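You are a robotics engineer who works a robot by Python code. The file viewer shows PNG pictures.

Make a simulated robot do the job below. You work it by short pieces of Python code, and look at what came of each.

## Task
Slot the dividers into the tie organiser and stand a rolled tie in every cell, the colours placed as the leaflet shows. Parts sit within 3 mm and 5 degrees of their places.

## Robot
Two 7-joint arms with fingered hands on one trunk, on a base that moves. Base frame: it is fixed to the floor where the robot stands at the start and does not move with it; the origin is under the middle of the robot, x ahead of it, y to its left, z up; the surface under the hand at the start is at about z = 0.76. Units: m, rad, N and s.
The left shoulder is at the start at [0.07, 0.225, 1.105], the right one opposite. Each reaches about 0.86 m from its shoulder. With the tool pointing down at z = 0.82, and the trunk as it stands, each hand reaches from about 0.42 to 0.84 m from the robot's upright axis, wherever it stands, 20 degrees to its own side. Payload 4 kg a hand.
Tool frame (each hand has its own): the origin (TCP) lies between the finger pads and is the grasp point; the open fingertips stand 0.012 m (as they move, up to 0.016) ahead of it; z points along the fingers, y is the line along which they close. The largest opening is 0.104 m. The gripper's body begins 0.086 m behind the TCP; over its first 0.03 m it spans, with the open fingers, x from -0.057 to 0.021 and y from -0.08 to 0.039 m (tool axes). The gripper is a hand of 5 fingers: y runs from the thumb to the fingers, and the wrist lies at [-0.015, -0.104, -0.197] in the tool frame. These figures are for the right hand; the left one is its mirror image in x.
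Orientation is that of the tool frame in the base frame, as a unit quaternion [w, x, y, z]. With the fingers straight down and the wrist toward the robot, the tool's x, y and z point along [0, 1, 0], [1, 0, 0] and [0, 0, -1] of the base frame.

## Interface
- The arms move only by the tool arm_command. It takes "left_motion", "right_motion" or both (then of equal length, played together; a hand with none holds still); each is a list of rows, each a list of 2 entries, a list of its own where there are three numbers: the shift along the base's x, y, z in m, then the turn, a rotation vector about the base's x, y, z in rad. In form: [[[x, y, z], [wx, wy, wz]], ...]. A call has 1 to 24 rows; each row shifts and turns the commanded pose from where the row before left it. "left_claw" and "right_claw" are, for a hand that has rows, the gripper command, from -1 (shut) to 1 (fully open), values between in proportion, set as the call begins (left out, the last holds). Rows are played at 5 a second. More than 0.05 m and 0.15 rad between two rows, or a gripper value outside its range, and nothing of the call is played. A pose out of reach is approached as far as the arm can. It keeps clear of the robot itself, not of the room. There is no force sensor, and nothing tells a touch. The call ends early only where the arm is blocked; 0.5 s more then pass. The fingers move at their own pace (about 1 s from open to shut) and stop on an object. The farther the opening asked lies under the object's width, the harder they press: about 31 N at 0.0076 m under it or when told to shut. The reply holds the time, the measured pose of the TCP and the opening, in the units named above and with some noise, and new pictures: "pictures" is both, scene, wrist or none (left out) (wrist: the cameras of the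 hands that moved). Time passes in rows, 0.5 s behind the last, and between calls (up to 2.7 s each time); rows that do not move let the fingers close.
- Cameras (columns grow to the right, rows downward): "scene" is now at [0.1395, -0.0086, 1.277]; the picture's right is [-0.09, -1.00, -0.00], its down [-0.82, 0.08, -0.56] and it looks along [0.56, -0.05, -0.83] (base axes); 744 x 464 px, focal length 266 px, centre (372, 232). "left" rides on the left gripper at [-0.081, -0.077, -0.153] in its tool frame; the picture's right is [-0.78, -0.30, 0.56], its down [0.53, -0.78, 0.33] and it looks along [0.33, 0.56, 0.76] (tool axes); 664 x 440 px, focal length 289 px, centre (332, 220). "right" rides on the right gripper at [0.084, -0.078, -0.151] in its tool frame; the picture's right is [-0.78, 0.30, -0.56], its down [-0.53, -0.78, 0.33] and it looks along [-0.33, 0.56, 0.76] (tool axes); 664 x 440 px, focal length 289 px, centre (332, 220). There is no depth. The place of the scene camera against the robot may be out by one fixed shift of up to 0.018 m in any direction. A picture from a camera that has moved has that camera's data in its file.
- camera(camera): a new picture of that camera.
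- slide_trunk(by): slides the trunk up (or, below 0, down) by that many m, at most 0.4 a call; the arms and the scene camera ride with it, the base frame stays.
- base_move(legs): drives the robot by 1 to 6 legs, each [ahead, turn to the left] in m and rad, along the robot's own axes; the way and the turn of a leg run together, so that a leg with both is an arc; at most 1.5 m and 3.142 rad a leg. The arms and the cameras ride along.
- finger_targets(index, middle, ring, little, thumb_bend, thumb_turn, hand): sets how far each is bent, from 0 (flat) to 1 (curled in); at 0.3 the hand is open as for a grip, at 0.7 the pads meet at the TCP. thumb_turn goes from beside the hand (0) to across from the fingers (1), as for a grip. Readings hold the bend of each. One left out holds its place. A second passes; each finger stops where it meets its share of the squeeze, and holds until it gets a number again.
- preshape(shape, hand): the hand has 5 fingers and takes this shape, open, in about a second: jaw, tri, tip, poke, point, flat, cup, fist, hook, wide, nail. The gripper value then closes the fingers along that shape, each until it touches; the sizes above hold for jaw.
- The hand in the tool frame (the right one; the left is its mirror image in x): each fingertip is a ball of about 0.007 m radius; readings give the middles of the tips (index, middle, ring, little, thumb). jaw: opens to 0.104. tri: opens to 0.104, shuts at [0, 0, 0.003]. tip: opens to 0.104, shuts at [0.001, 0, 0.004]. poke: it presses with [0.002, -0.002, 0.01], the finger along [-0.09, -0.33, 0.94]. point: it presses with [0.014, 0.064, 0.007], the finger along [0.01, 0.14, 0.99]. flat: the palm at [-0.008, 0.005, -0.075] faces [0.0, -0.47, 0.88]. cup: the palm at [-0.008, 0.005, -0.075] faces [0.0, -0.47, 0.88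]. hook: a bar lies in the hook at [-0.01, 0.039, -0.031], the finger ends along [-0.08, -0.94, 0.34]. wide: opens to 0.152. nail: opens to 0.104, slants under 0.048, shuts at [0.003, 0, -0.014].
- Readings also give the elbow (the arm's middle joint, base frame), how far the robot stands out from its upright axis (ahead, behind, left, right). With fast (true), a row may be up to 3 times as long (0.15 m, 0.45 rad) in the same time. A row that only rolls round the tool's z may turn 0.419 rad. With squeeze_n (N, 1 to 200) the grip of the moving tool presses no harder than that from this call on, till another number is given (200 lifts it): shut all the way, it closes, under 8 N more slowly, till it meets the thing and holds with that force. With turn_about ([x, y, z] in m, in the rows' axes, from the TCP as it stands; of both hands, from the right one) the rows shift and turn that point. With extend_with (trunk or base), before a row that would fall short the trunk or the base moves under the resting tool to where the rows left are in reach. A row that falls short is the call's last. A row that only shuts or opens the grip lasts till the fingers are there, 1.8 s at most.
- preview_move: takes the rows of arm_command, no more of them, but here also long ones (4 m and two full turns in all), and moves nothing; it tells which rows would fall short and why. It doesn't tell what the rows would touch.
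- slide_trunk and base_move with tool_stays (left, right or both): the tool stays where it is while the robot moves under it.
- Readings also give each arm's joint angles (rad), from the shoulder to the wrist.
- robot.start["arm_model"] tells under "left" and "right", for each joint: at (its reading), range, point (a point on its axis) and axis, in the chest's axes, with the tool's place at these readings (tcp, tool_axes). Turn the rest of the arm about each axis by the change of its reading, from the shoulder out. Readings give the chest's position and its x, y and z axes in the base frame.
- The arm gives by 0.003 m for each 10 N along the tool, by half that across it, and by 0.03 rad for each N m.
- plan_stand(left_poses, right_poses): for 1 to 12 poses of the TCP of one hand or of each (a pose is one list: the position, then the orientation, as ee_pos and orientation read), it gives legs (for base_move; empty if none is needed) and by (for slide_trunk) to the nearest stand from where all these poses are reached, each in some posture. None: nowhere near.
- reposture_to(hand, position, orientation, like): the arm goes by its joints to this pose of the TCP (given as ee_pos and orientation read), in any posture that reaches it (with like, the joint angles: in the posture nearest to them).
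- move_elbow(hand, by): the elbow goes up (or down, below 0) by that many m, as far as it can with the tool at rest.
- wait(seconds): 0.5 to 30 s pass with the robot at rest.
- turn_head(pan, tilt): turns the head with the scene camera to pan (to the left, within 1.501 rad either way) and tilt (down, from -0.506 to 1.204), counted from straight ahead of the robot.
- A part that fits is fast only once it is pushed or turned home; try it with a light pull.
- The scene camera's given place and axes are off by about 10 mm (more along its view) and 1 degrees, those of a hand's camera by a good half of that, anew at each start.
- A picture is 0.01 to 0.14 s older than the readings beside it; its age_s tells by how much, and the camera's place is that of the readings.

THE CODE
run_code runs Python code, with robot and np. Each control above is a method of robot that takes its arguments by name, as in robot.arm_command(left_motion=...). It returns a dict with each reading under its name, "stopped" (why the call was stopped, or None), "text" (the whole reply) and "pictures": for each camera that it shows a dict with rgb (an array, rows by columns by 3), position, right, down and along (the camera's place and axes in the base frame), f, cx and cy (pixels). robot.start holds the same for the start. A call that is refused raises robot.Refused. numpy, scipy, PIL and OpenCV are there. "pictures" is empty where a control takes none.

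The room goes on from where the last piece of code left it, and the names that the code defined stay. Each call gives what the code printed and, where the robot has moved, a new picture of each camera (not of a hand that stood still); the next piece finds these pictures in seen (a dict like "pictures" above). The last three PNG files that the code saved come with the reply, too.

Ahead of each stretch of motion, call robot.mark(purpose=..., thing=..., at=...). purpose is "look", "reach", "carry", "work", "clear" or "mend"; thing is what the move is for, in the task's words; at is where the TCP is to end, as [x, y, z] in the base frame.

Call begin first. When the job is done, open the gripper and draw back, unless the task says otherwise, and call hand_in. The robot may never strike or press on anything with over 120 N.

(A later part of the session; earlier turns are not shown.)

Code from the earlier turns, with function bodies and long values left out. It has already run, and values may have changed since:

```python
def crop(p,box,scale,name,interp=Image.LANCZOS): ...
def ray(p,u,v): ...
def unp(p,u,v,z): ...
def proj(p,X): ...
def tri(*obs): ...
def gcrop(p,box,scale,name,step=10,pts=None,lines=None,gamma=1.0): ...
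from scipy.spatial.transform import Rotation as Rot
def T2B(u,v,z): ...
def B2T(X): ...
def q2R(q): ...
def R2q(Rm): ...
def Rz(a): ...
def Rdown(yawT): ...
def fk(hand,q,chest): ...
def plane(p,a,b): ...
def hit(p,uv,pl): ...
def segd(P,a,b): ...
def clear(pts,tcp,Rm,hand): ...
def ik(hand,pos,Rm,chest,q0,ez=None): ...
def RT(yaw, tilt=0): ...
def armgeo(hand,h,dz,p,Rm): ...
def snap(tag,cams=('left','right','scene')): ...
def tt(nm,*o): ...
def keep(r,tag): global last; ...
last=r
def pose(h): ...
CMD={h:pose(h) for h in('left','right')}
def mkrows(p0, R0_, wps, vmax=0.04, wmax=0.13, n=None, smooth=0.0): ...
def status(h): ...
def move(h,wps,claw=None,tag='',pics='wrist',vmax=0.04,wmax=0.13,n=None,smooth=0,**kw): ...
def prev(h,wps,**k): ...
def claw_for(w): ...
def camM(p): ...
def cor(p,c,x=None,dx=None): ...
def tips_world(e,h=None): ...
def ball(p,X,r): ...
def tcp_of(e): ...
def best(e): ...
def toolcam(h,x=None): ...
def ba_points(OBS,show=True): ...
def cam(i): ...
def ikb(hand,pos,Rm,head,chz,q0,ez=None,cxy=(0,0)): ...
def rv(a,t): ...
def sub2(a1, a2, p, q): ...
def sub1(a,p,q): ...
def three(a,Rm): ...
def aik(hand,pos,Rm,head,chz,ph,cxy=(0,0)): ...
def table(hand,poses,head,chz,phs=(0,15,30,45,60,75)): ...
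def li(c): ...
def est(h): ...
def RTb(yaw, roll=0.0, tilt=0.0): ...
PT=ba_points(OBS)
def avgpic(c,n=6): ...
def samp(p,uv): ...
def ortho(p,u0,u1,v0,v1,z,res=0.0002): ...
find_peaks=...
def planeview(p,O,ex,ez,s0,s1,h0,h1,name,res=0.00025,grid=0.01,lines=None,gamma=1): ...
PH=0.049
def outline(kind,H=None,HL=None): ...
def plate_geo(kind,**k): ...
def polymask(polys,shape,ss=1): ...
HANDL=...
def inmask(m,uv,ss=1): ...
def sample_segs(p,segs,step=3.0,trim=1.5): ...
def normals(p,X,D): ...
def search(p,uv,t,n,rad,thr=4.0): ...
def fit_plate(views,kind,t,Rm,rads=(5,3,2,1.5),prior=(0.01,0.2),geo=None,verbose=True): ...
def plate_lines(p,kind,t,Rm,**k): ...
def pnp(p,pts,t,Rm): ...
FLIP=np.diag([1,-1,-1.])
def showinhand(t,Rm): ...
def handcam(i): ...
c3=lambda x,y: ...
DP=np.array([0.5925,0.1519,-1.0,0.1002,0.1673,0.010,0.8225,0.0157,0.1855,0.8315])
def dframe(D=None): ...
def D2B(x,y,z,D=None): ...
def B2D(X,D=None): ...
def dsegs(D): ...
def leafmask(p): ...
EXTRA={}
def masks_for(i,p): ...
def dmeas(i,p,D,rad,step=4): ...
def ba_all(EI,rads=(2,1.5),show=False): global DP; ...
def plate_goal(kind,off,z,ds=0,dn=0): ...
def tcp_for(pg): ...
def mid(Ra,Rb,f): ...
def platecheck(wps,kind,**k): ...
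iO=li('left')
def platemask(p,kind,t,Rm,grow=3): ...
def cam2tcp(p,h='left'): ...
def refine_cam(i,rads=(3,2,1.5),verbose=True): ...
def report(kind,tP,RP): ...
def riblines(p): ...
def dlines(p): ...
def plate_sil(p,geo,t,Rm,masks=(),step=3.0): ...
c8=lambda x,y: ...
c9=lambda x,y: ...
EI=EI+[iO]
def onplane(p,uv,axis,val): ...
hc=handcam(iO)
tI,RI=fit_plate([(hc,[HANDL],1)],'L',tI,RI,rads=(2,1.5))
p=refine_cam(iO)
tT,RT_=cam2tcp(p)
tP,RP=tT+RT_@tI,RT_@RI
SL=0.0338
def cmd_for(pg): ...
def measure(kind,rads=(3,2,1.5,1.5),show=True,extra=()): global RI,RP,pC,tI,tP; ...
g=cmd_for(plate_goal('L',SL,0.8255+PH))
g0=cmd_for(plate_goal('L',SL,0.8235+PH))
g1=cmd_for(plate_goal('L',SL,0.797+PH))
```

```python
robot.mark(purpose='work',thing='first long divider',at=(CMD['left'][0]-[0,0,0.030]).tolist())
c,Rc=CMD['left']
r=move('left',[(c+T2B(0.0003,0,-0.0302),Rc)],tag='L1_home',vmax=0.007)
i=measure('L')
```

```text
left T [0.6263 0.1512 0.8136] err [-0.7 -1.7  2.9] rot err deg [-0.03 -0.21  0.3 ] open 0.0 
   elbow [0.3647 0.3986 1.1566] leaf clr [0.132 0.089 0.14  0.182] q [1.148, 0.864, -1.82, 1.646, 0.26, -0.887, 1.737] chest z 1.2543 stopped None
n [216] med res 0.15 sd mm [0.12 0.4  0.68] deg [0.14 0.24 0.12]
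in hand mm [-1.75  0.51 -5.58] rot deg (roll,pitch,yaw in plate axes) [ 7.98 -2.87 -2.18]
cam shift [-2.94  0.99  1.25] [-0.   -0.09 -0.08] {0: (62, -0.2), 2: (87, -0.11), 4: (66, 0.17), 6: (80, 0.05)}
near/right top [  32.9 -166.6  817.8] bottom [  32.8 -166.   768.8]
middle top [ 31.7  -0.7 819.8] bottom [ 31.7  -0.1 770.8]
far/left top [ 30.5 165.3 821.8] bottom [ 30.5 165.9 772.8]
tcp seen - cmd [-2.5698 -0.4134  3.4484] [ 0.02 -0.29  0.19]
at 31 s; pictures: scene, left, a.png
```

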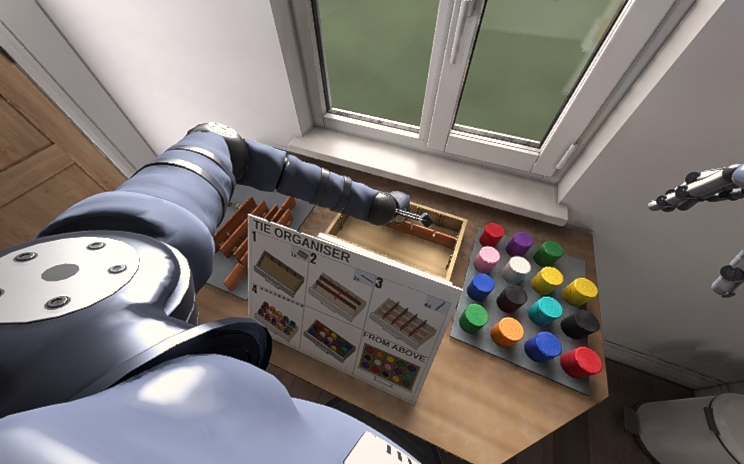

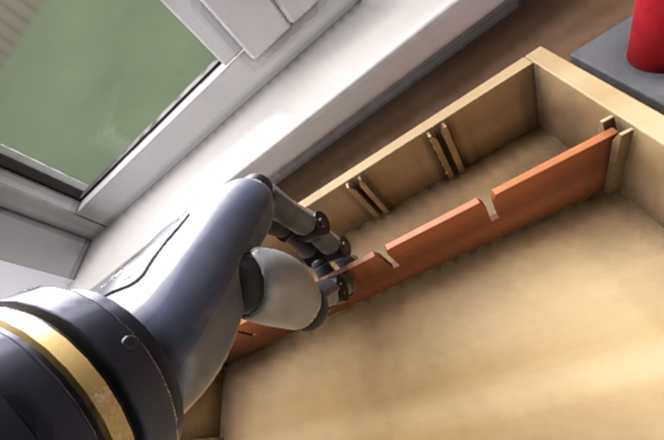

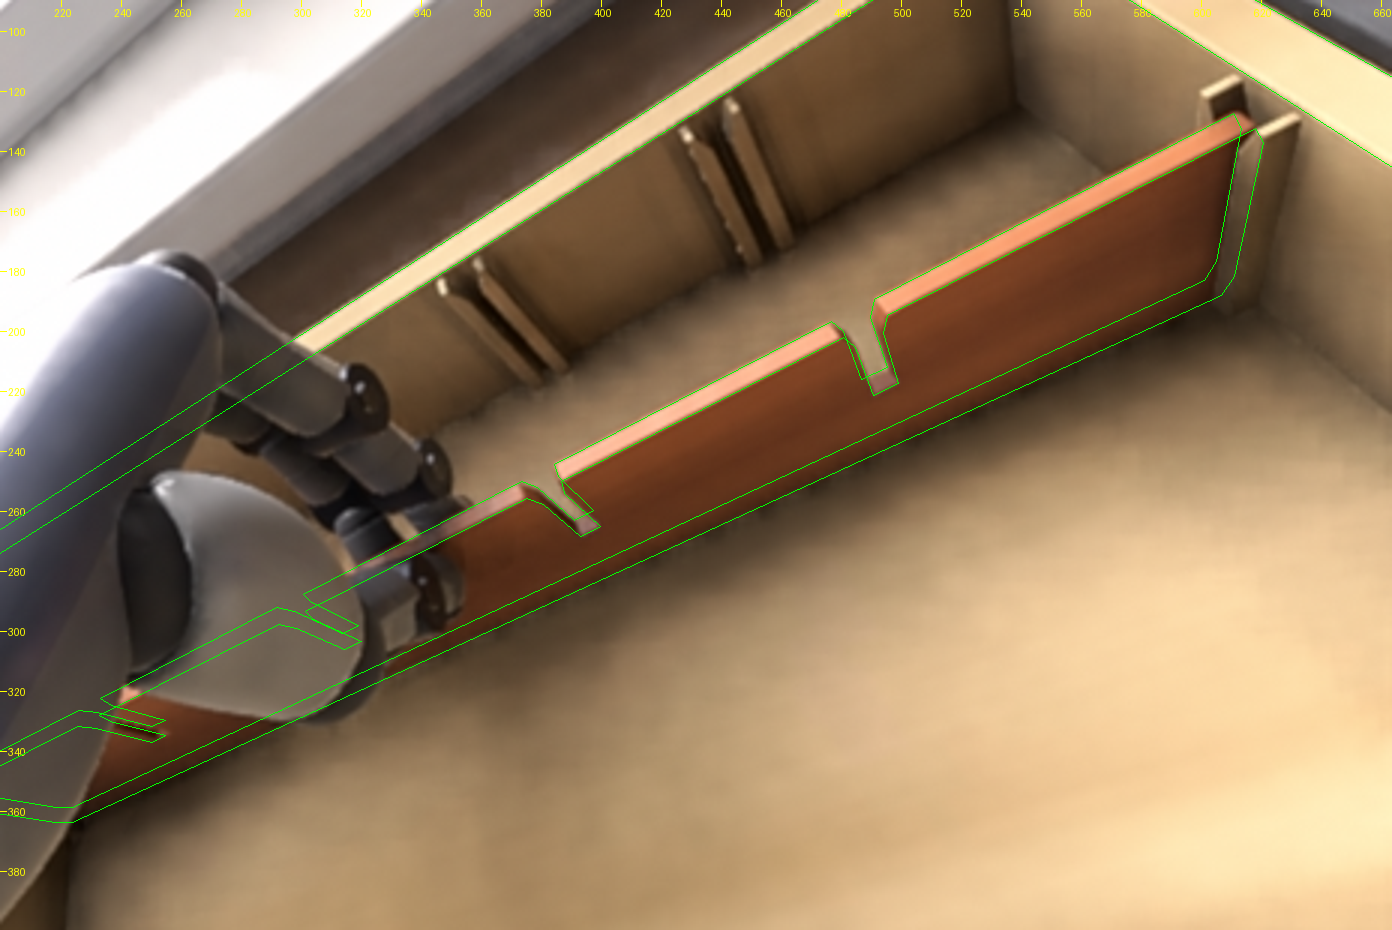

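```python
c,Rc=CMD['left']; cH=c.copy()
r=move('left',[(cH+[0,0,-0.002],Rc)],tag='L1_press',n=2); print(B2T(est('left')[0]))
r=move('left',[(cH+[0,0,0.0055],Rc)],tag='L1_pull',n=3); print(B2T(est('left')[0]))
i=measure('L')
```

```text
left T [0.6263 0.1512 0.8134] err [-0.7 -1.7  4.7] rot err deg [-0.09 -0.31  0.21] open 0.0 
   elbow [0.3647 0.3986 1.1566] leaf clr [0.131 0.088 0.14  0.182] q [1.147, 0.864, -1.82, 1.646, 0.257, -0.887, 1.737] chest z 1.2542 stopped None
[0.627  0.1516 0.8126]
left T [0.6263 0.1527 0.8167] err [-0.7 -0.2  0.5] rot err deg [-0.05 -0.06  0.2 ] open 0.0 
   elbow [0.3648 0.3993 1.1589] leaf clr [0.133 0.092 0.141 0.181] q [1.155, 0.874, -1.817, 1.66, 0.271, -0.892, 1.724] chest z 1.2537 stopped None
[0.6272 0.1529 0.8171]
n [223] med res 0.07 sd mm [0.12 0.33 0.58] deg [0.1 0.2 0.1]
in hand mm [-1.42  0.35 -5.23] rot deg (roll,pitch,yaw in plate axes) [ 7.63 -1.67 -2.46]
cam shift [-2.91  1.01  1.14] [-0.   -0.06 -0.06] {0: (63, -0.17), 2: (80, -0.1), 4: (66, 0.17), 6: (79, 0.06)}
near/right top [  31.6 -164.9  825.1] bottom [  31.7 -165.4  776.1]
middle top [ 31.6   1.1 823.6] bottom [ 31.7   0.6 774.6]
far/left top [ 31.7 167.1 822.1] bottom [ 31.8 166.6 773.1]
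tcp seen - cmd [-2.5395  0.9865  2.1861] [-0.01 -0.1   0.12]
at 33 s; pictures: scene, left, a.png
```

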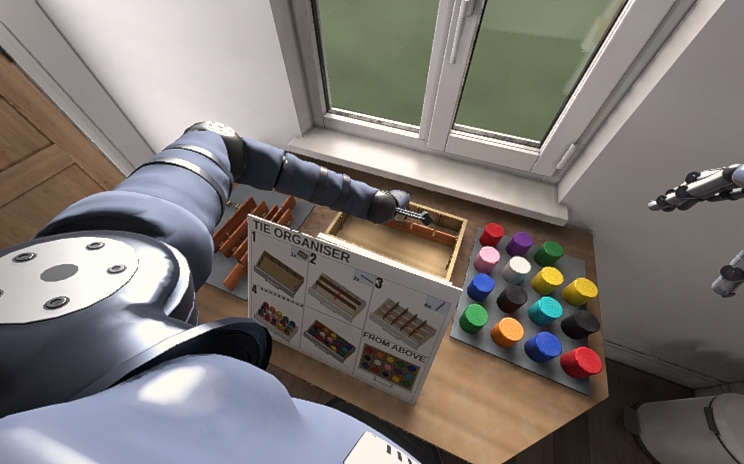

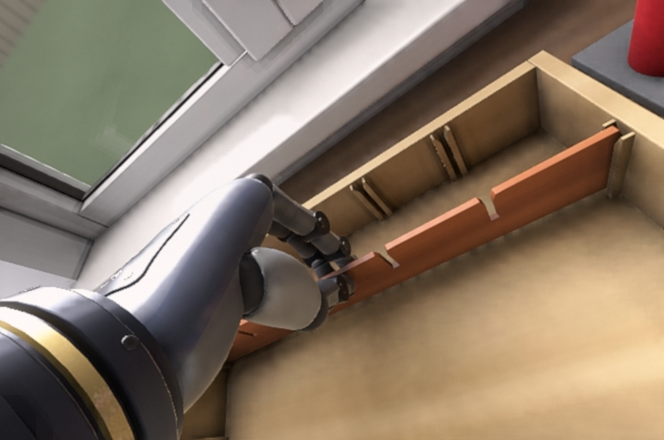

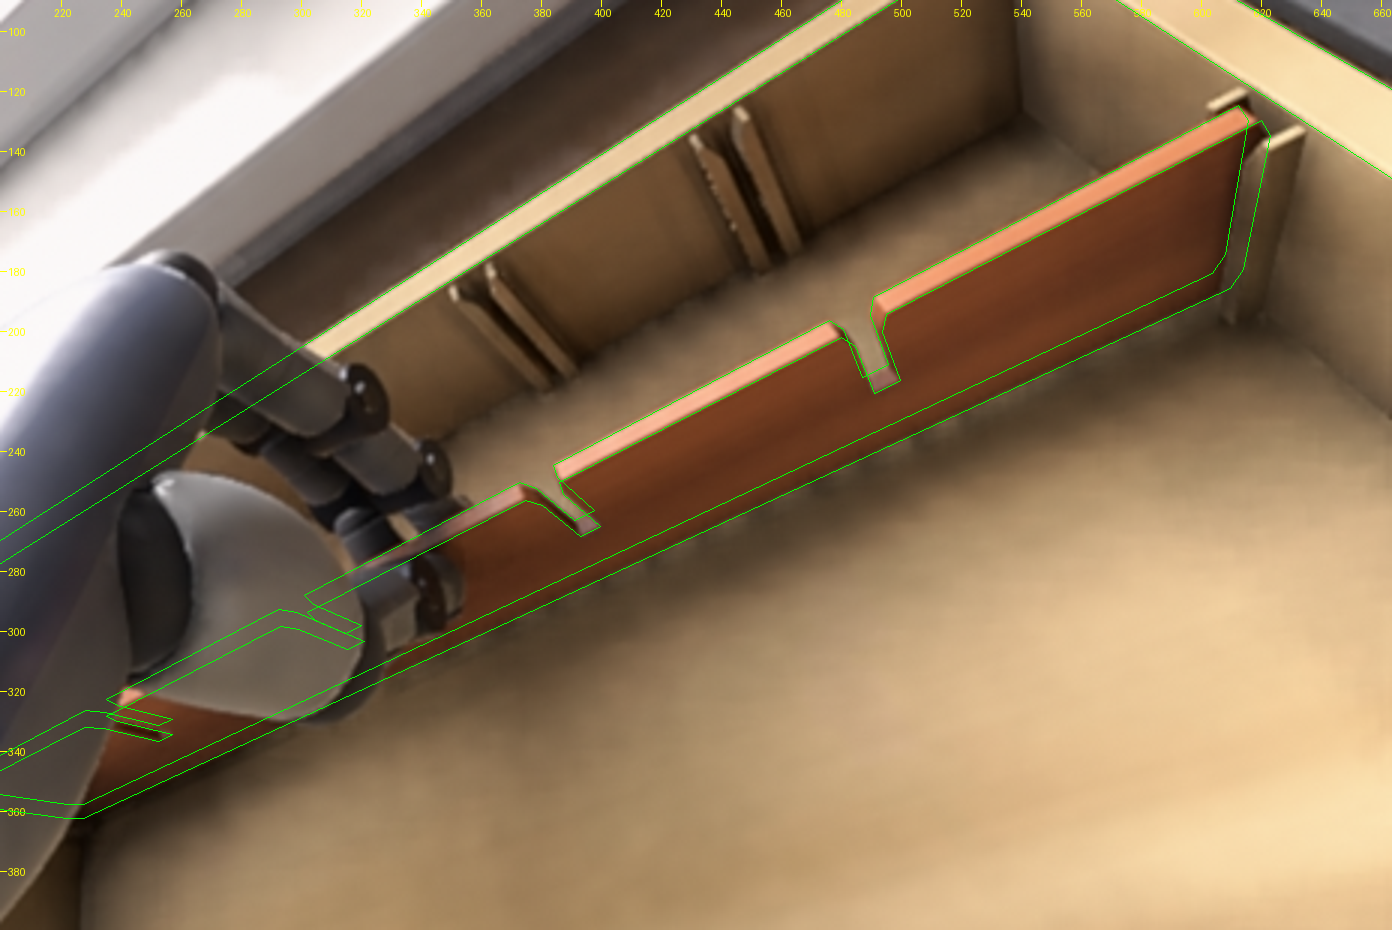

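```python
r=move('left',[(cH+[0,0,0.001],Rc)],tag='L1_set',n=2,pics=None)
robot.mark(purpose='clear',thing='first long divider',at=(cH+[0,0,0.05]).tolist())
r=move('left',[(cH+[0,0,0.001],Rc)],claw=claw_for(0.0078),tag='L1_open',n=2,pics=None)
robot.mark(purpose='reach',thing='second long divider',at=T2B(0.4268,0.4955,0.813).tolist())
Rg=RTb(-90+3.27,0.0)
wps=[(cH+[0,0,0.05],Rc),(T2B(0.60,0.27,0.90),mid(Rc,Rg,0.35)),(T2B(0.53,0.43,0.90),mid(Rc,Rg,0.85)),(T2B(0.44,0.495,0.88),Rg),(T2B(0.4268,0.4955,0.845),Rg)]
r=move('left',wps,tag='L2_hover',smooth=1,vmax=0.04,wmax=0.13,pics='both')
print(r['left_fingertips'], B2T(est('left')[0]))
i=avgpic('left',4); gcrop(cam(i),(230,150,560,420),4.2,'a.png',20,pts=proj(cam(i),np.array(list(PT.values()))))
PR=snap('L2_hover',('right',)); iR=avgpic('right',4); _=refine_cam(iR); iS=avgpic('scene',4); _=refine_cam(iS)
```

```text
left T [0.6264 0.153  0.8123] err [-0.6  0.2  0.6] rot err deg [-0.05 -0.06  0.2 ] open 0.0 
   elbow [0.365  0.3997 1.1566] leaf clr [0.131 0.09  0.142 0.183] q [1.145, 0.869, -1.815, 1.649, 0.262, -0.887, 1.73] chest z 1.2537 stopped None
left T [0.6264 0.1528 0.8125] err [-0.7 -0.1  0.8] rot err deg [-0.04 -0.06  0.04] open 0.0081 
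   elbow [0.3611 0.4003 1.1548] leaf clr [0.131 0.09  0.142 0.182] q [1.145, 0.869, -1.815, 1.648, 0.262, -0.885, 1.73] chest z 1.2537 stopped None
left T [0.4251 0.4957 0.8448] err [-1.7  0.2 -0.2] rot err deg [-0.23 -0.04  0.26] open 0.0068 
   elbow [0.2023 0.523  1.2351] leaf clr [0.28  0.198 0.182 0.173] q [1.279, 1.541, -2.03, 1.208, 2.597, -1.131, -2.154] chest z 1.2527 stopped None
[[-0.0086, 0.0116, 0.0047], [0.0083, 0.011, 0.0042], [0.0245, -0.0067, -0.0562], [0.0374, -0.0087, -0.0621], [-0.0007, -0.012, 0.0029]] [0.4256 0.4959 0.8449]
cam shift [ 0.41  0.11 -0.1 ] [ 0.01 -0.03 -0.06] {0: (59, 0.15), 2: (35, 0.2), 3: (57, -0.1), 4: (60, -0.14), 6: (36, -0.19), 7: (59, -0.02), 8: (54, 0.09), 10: (2, 0.06)}
cam shift [-0.26 -0.34  0.2 ] [-0.09 -0.01 -0.  ] {0: (34, 0.06), 1: (16, -0.07), 2: (17, 0.21), 3: (39, 0.22), 4: (36, -0.05), 5: (17, -0.0), 6: (18, -0.11), 7: (32, -0.22)}
at 39 s; pictures: scene, left, a.png
```

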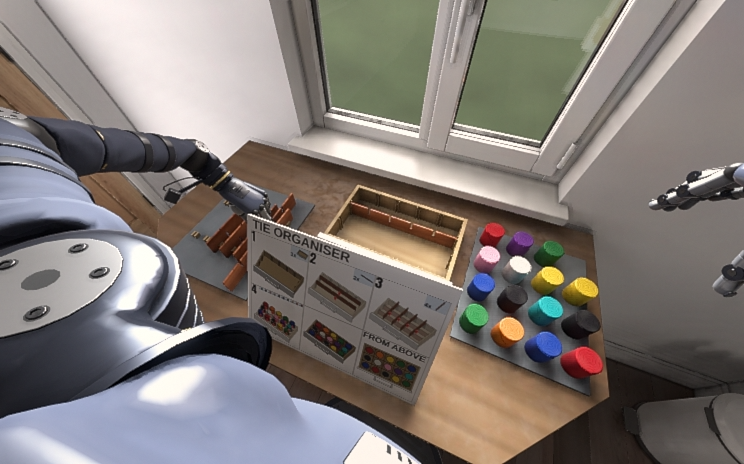

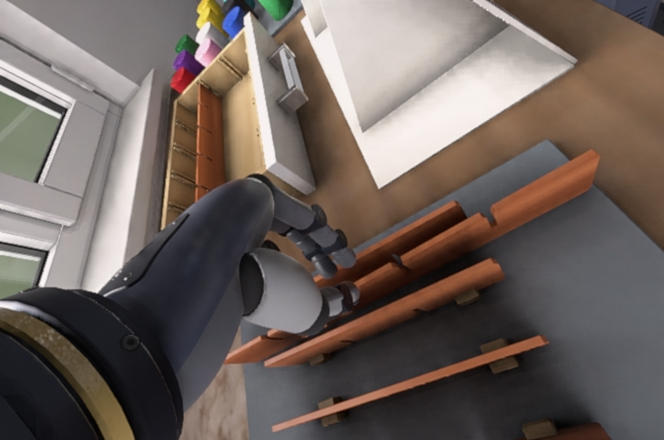

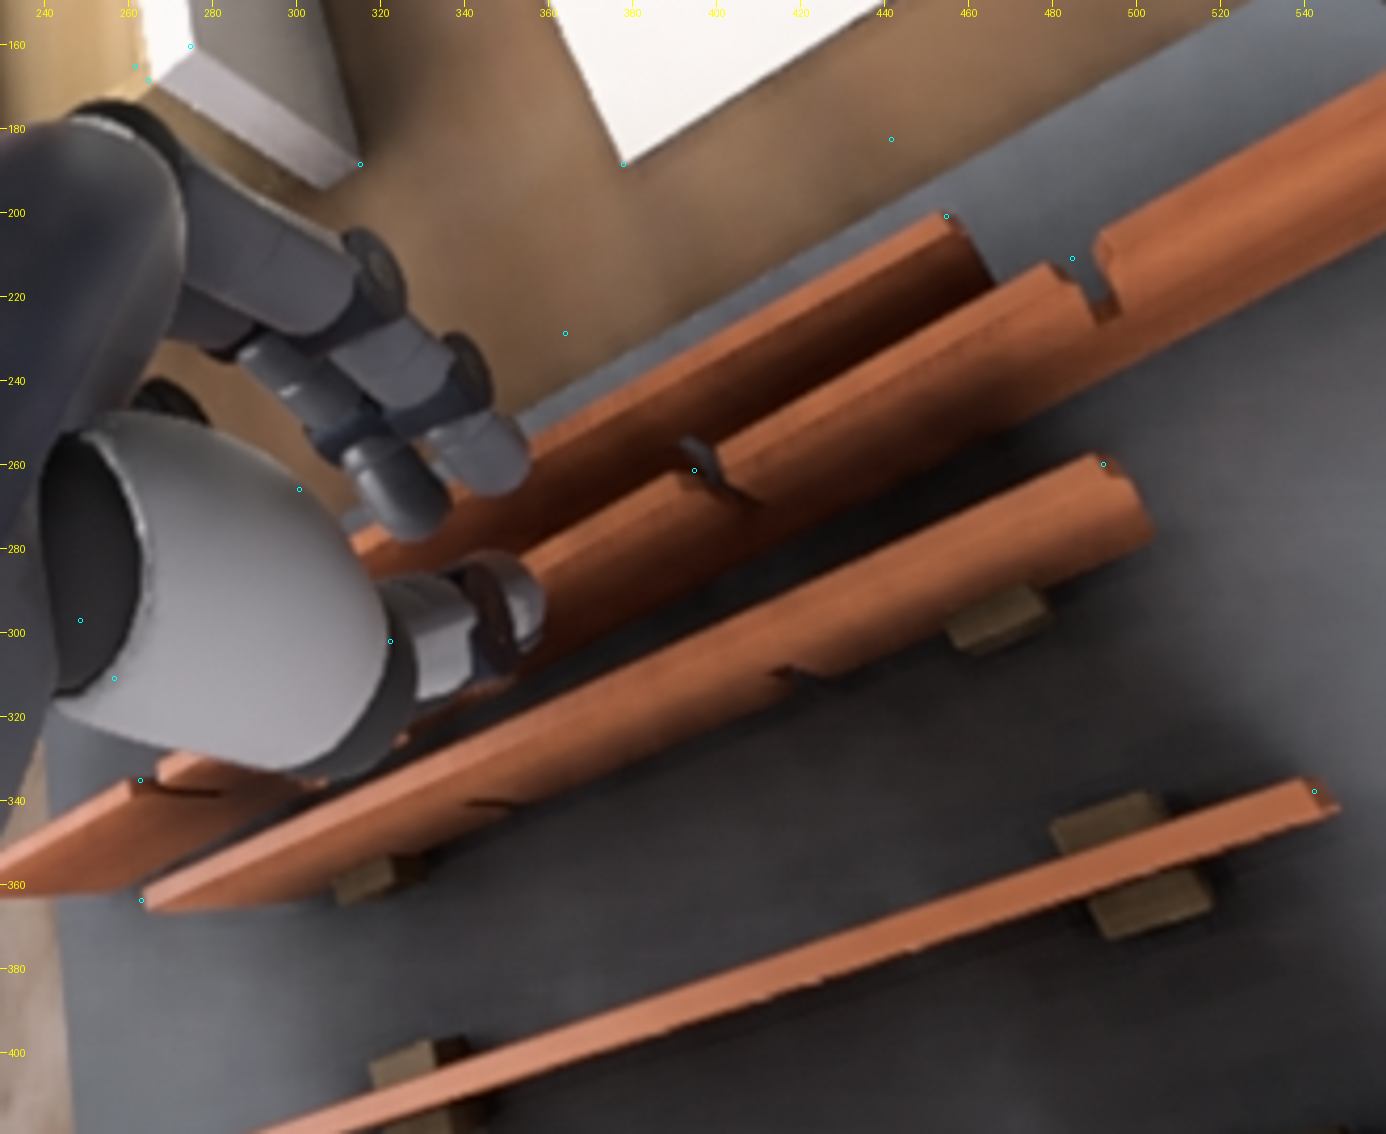

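```python
i=li('left'); p=cam(i); tT,RT_=cam2tcp(p); print(B2T(tT))
def edges_v(p,u_,v0,v1,z=0.817,hw=0.004):
    im,us,vs=ortho(p,u_-hw,u_+hw,v0,v1,z,0.0001); g=np.gradient(im[...,0].mean(0))
    return [(float(round(vs[k],4)),float(round(g[k],1))) for k in find_peaks(np.abs(g),height=1.5,distance=12)[0]]
for u_ in (0.35,0.38,0.405): print(u_,edges_v(p,u_,0.46,0.58))
for k in (0,1,4): print(B2T(tT+RT_@np.array(last['left_fingertips'][k])))
```

```text
[0.4256 0.4959 0.8449]
0.35 [(0.568, 12.8), (0.5635, -12.9), (0.5316, 2.6), (0.5265, 2.0), (0.5175, -10.2), (0.4933, 2.8), (0.4889, -8.7), (0.4761, 5.3), (0.4718, -4.0), (0.4663, -1.7)]
0.38 [(0.5686, 12.5), (0.5641, -10.5), (0.5323, 2.3), (0.5267, 2.1), (0.5181, -8.9), (0.499, 1.5), (0.4951, 2.4), (0.4906, -7.3), (0.4767, 4.4), (0.4724, -3.7)]
0.405 [(0.5692, 12.4), (0.5647, -10.0), (0.5327, 1.8), (0.5274, 2.0), (0.5187, -8.1), (0.5004, 1.6), (0.4965, 1.9), (0.4921, -6.6), (0.4772, 3.9), (0.4729, -2.6)]
[0.4177 0.4838 0.8403]
[0.4345 0.4854 0.8408]
[0.4242 0.5078 0.842 ]
at 39 s; pictures: none, as the robot has not moved
```

```python
r=move('left',[(T2B(0.4268,0.4960,0.828),Rg),(T2B(0.4268,0.4961,0.8192),Rg),(T2B(0.4268,0.4963,0.8132),Rg)],tag='L2_down',vmax=0.007)
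i=li('left'); gcrop(cam(i),(200,110,620,420),3.3,'b.png',20,pts=proj(cam(i),np.array(list(PT.values()))))
e=est('left')[0]-CMD['left'][0]; print(e)
```

```text
left T [0.4255 0.4956 0.8184] err [-1.3 -0.7  5.2] rot err deg [-0.61 -0.47  0.26] open 0.0063 
   elbow [0.2236 0.5171 1.2266] leaf clr [0.264 0.189 0.192 0.175] q [1.19, 1.466, -2.053, 1.122, 2.724, -1.105, -2.26] chest z 1.2534 stopped None
[-0.0005 -0.0003  0.0051]
at 41 s; pictures: scene, left, b.png
```

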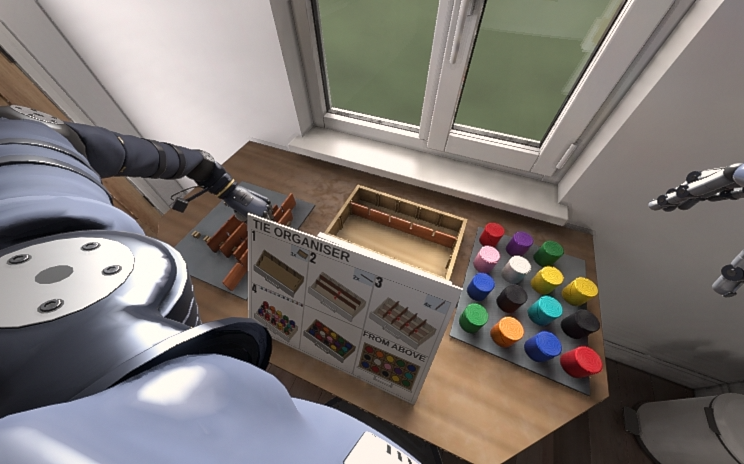

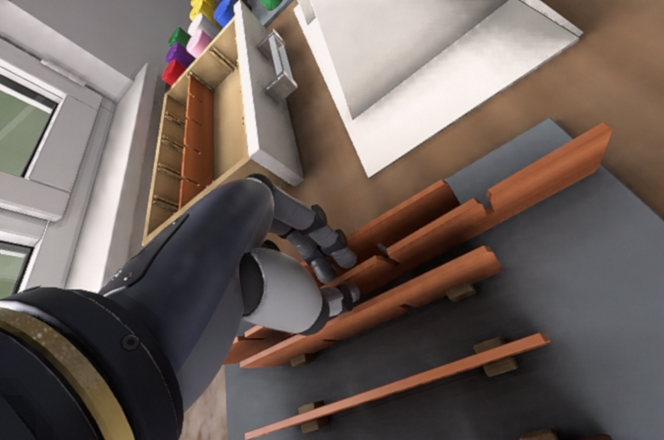

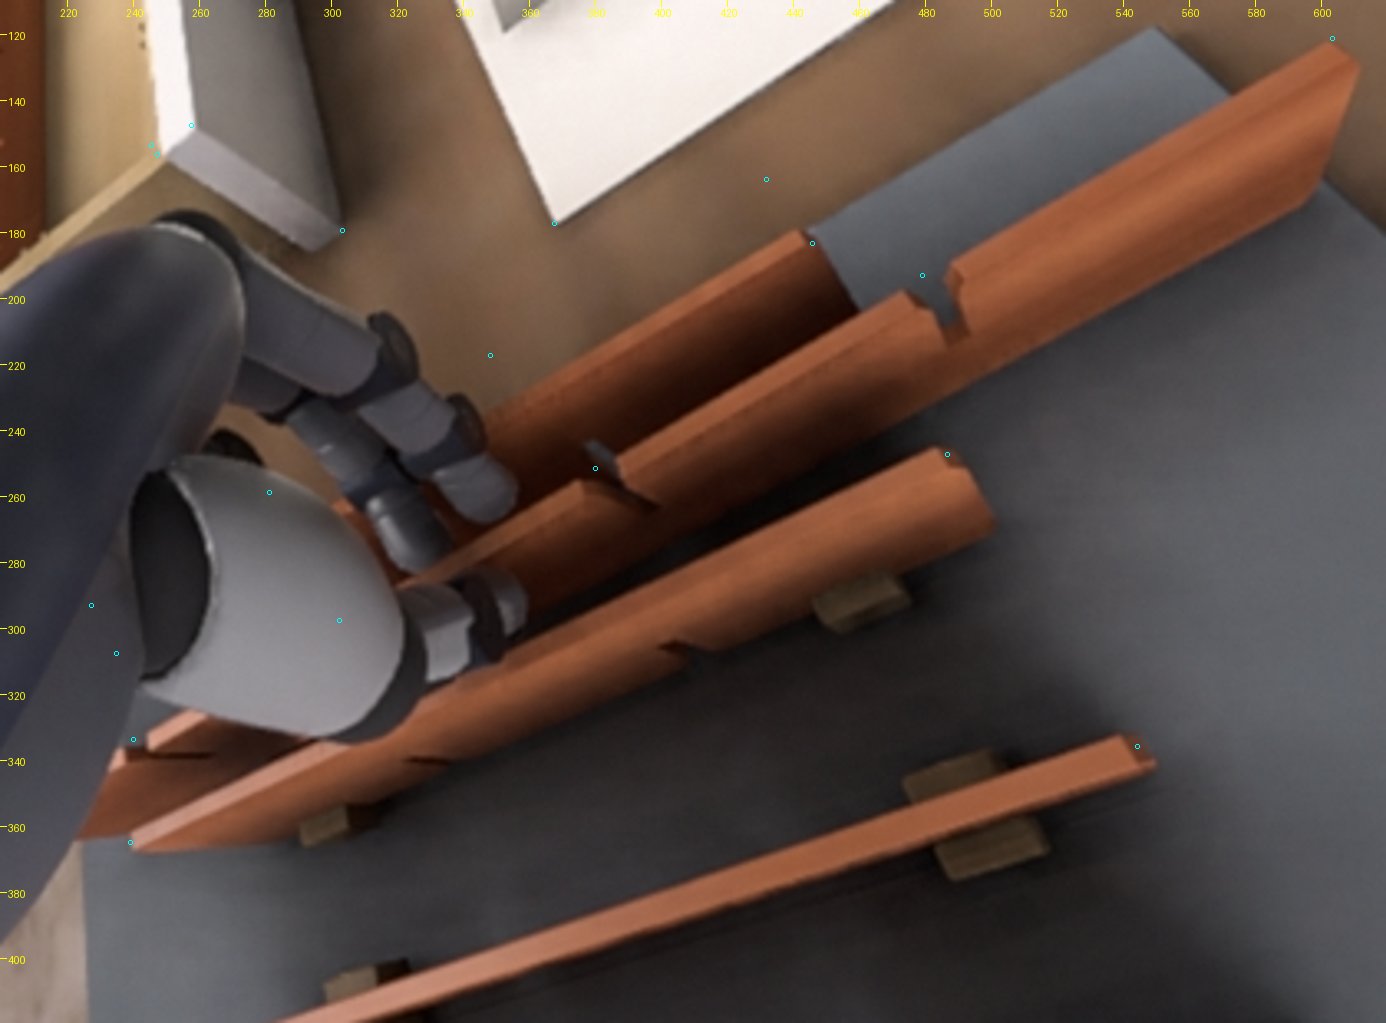

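```python
print(last['left_fingertips'])
r=move('left',[(T2B(0.4268,0.4980,0.8170),Rg),(T2B(0.4268,0.4984,0.8135),Rg)],claw=claw_for(0.0046),tag='L2_down2',n=5)
print(r['left_fingertips'])
i=li('left'); gcrop(cam(i),(200,110,620,420),3.3,'b.png',20,pts=proj(cam(i),np.array(list(PT.values()))))
```

```text
[[-0.0086, 0.0116, 0.0047], [0.0092, 0.0069, 0.0013], [0.0245, -0.0067, -0.0562], [0.0374, -0.0087, -0.0621], [-0.0007, -0.012, 0.0029]]
left T [0.4254 0.498  0.8202] err [-1.4 -0.4  6.7] rot err deg [-0.59 -0.58  0.26] open 0.0031 
   elbow [0.2236 0.5171 1.2266] leaf clr [0.264 0.19  0.193 0.177] q [1.185, 1.466, -2.049, 1.114, 2.728, -1.11, -2.265] chest z 1.2534 stopped None
[[-0.0081, 0.0094, 0.0039], [0.0089, 0.0097, 0.0042], [0.0245, -0.0067, -0.0562], [0.0374, -0.0087, -0.0621], [-0.0003, -0.0109, 0.0024]]
at 42 s; pictures: scene, left, b.png
```

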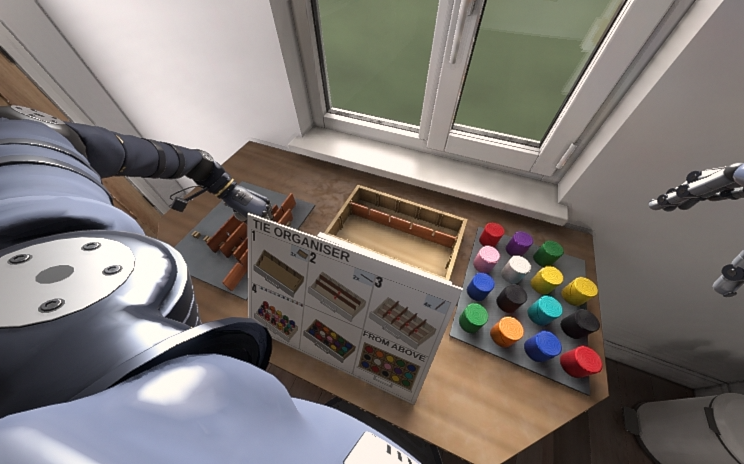

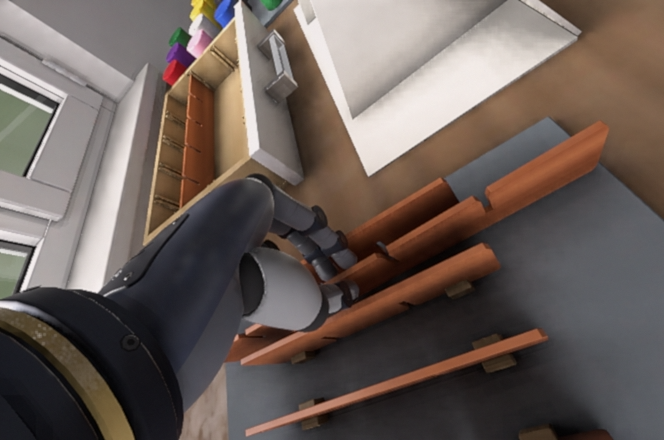

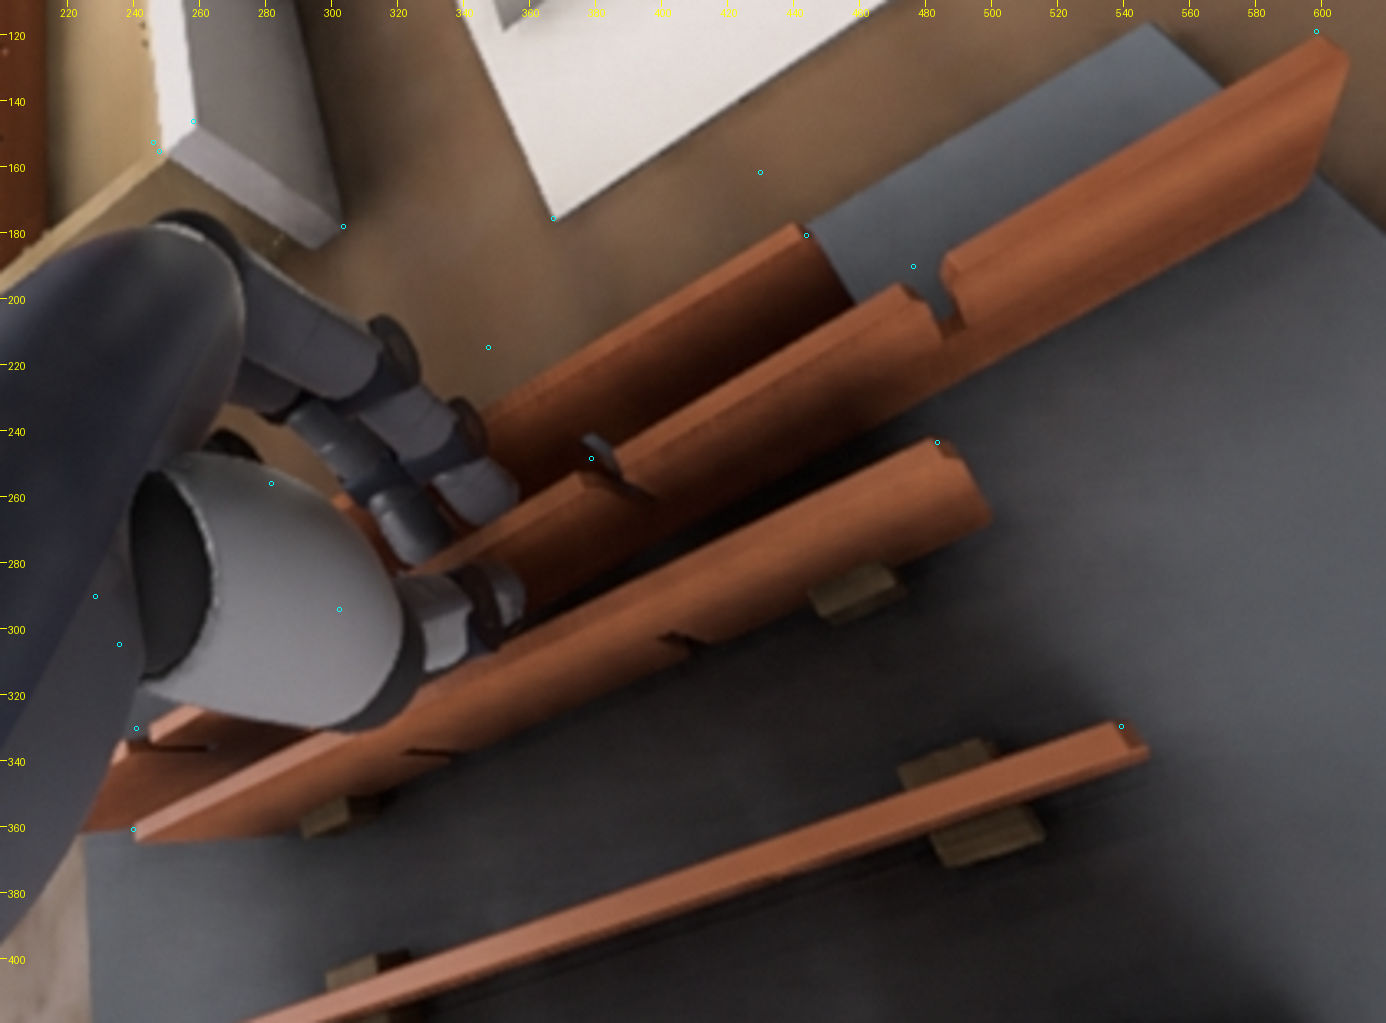

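```python
robot.mark(purpose='mend',thing='second long divider',at=T2B(0.4268,0.5005,0.8145).tolist())
Rg=RTb(-90+3.27,-6.0)
r=move('left',[(T2B(0.4268,0.4984,0.8215),CMD['left'][1]),(T2B(0.4268,0.5003,0.8205),Rg),(T2B(0.4268,0.5008,0.8145),Rg)],tag='L2_down3',vmax=0.004,wmax=0.05)
print(r['left_fingertips'])
i=li('left'); gcrop(cam(i),(200,110,620,420),3.3,'b.png',20,pts=proj(cam(i),np.array(list(PT.values()))))
```

```text
left T [0.4257 0.5007 0.8168] err [-1.1 -0.1  2.3] rot err deg [-0.47 -0.07  0.47] open 0.0038 
   elbow [0.2355 0.5112 1.2097] leaf clr [0.245 0.191 0.199 0.195] q [1.068, 1.405, -2.002, 0.969, 2.882, -1.243, -2.374] chest z 1.2525 stopped None
[[-0.0081, 0.0094, 0.0039], [0.0089, 0.0097, 0.0042], [0.0245, -0.0067, -0.0562], [0.0374, -0.0087, -0.0621], [0.0004, -0.0094, 0.0023]]
at 44 s; pictures: scene, left, b.png
```

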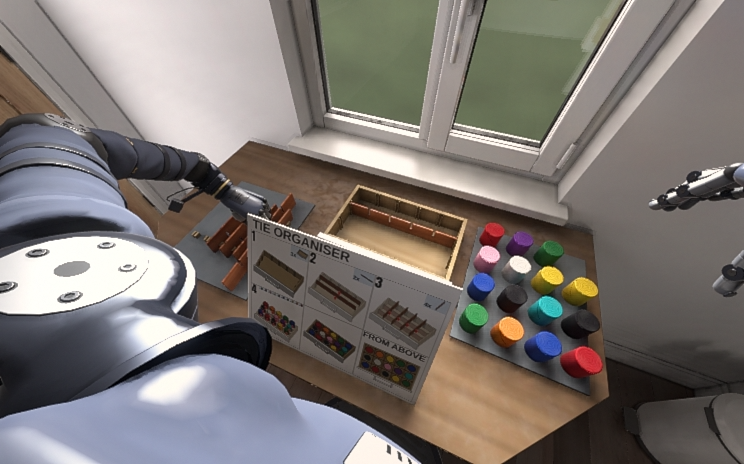

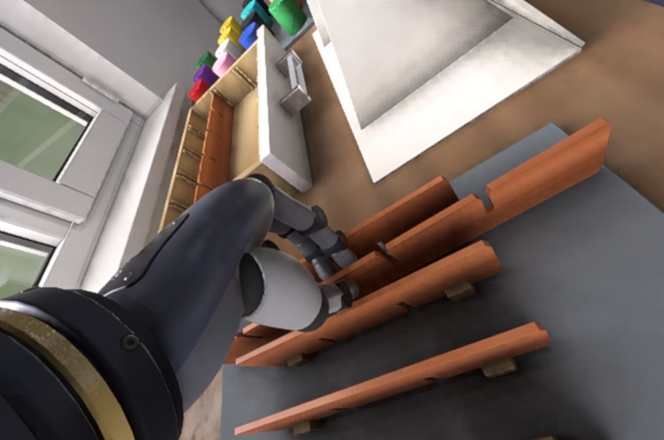

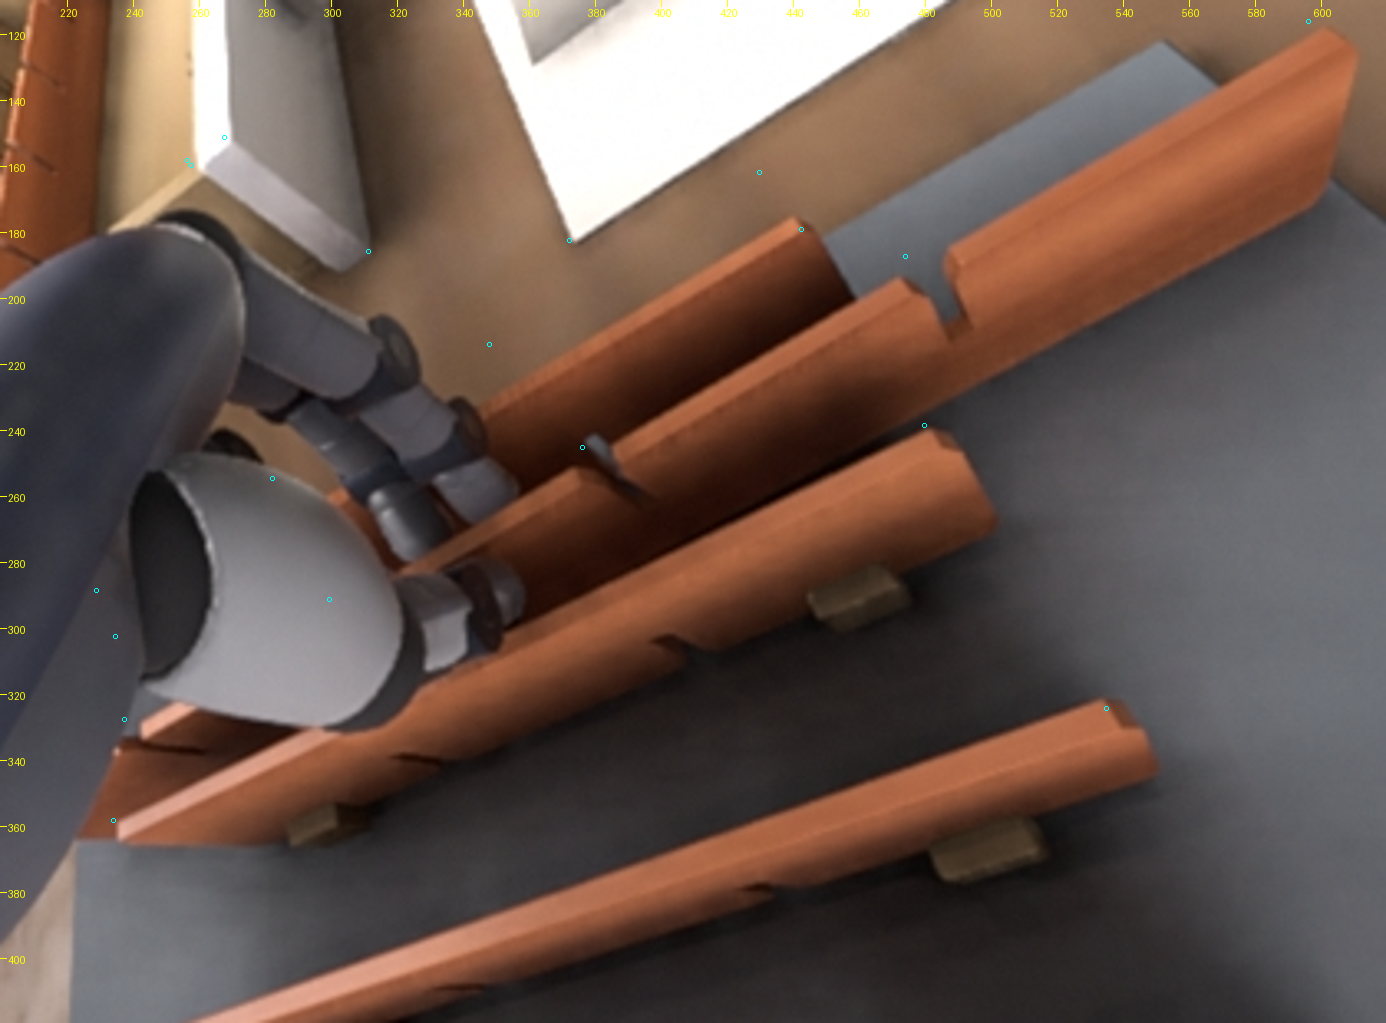

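```python
r=move('left',[(T2B(0.4268,0.5004,0.8145),Rg)],claw=-1,tag='L2_grip',n=3)
print(r['left_fingertips'])
i=li('left'); gcrop(cam(i),(200,110,620,420),3.3,'b.png',20)
tI,RI=fit_plate([(handcam(i),[HANDL],1)],'L',np.array([-0.001,0.001,-0.002]),FLIP@Rot.from_rotvec(np.radians([1,0,-2.5])).as_matrix(),rads=(6,4,3,2,1.5)); showinhand(tI,RI)
gcrop(handcam(i),(200,100,650,380),3.1,'a.png',20,lines=plate_lines(handcam(i),'L',tI,RI))
```

```text
left T [0.4262 0.4995 0.8151] err [-0.6 -0.9  0.6] rot err deg [-0.35 -0.05  0.47] open 0.0001 
   elbow [0.2334 0.5116 1.2079] leaf clr [0.244 0.191 0.199 0.194] q [0.941, 1.41, -1.84, 0.967, 2.834, -1.244, -2.353] chest z 1.2526 stopped None
[[-0.0083, 0.0063, 0.0039], [0.0084, 0.0057, 0.0031], [0.0247, -0.0065, -0.0605], [0.0356, -0.0071, -0.0658], [0.0005, -0.0064, 0.0037]]
n [186] med res 0.32 sd mm [0.32 0.54 1.25] deg [0.19 0.5  0.2 ]
in hand mm [-0.48  5.57  2.37] rot deg (roll,pitch,yaw in plate axes) [ 2.96  0.96 -2.6 ]
at 45 s; pictures: scene, left, b.png, a.png
```

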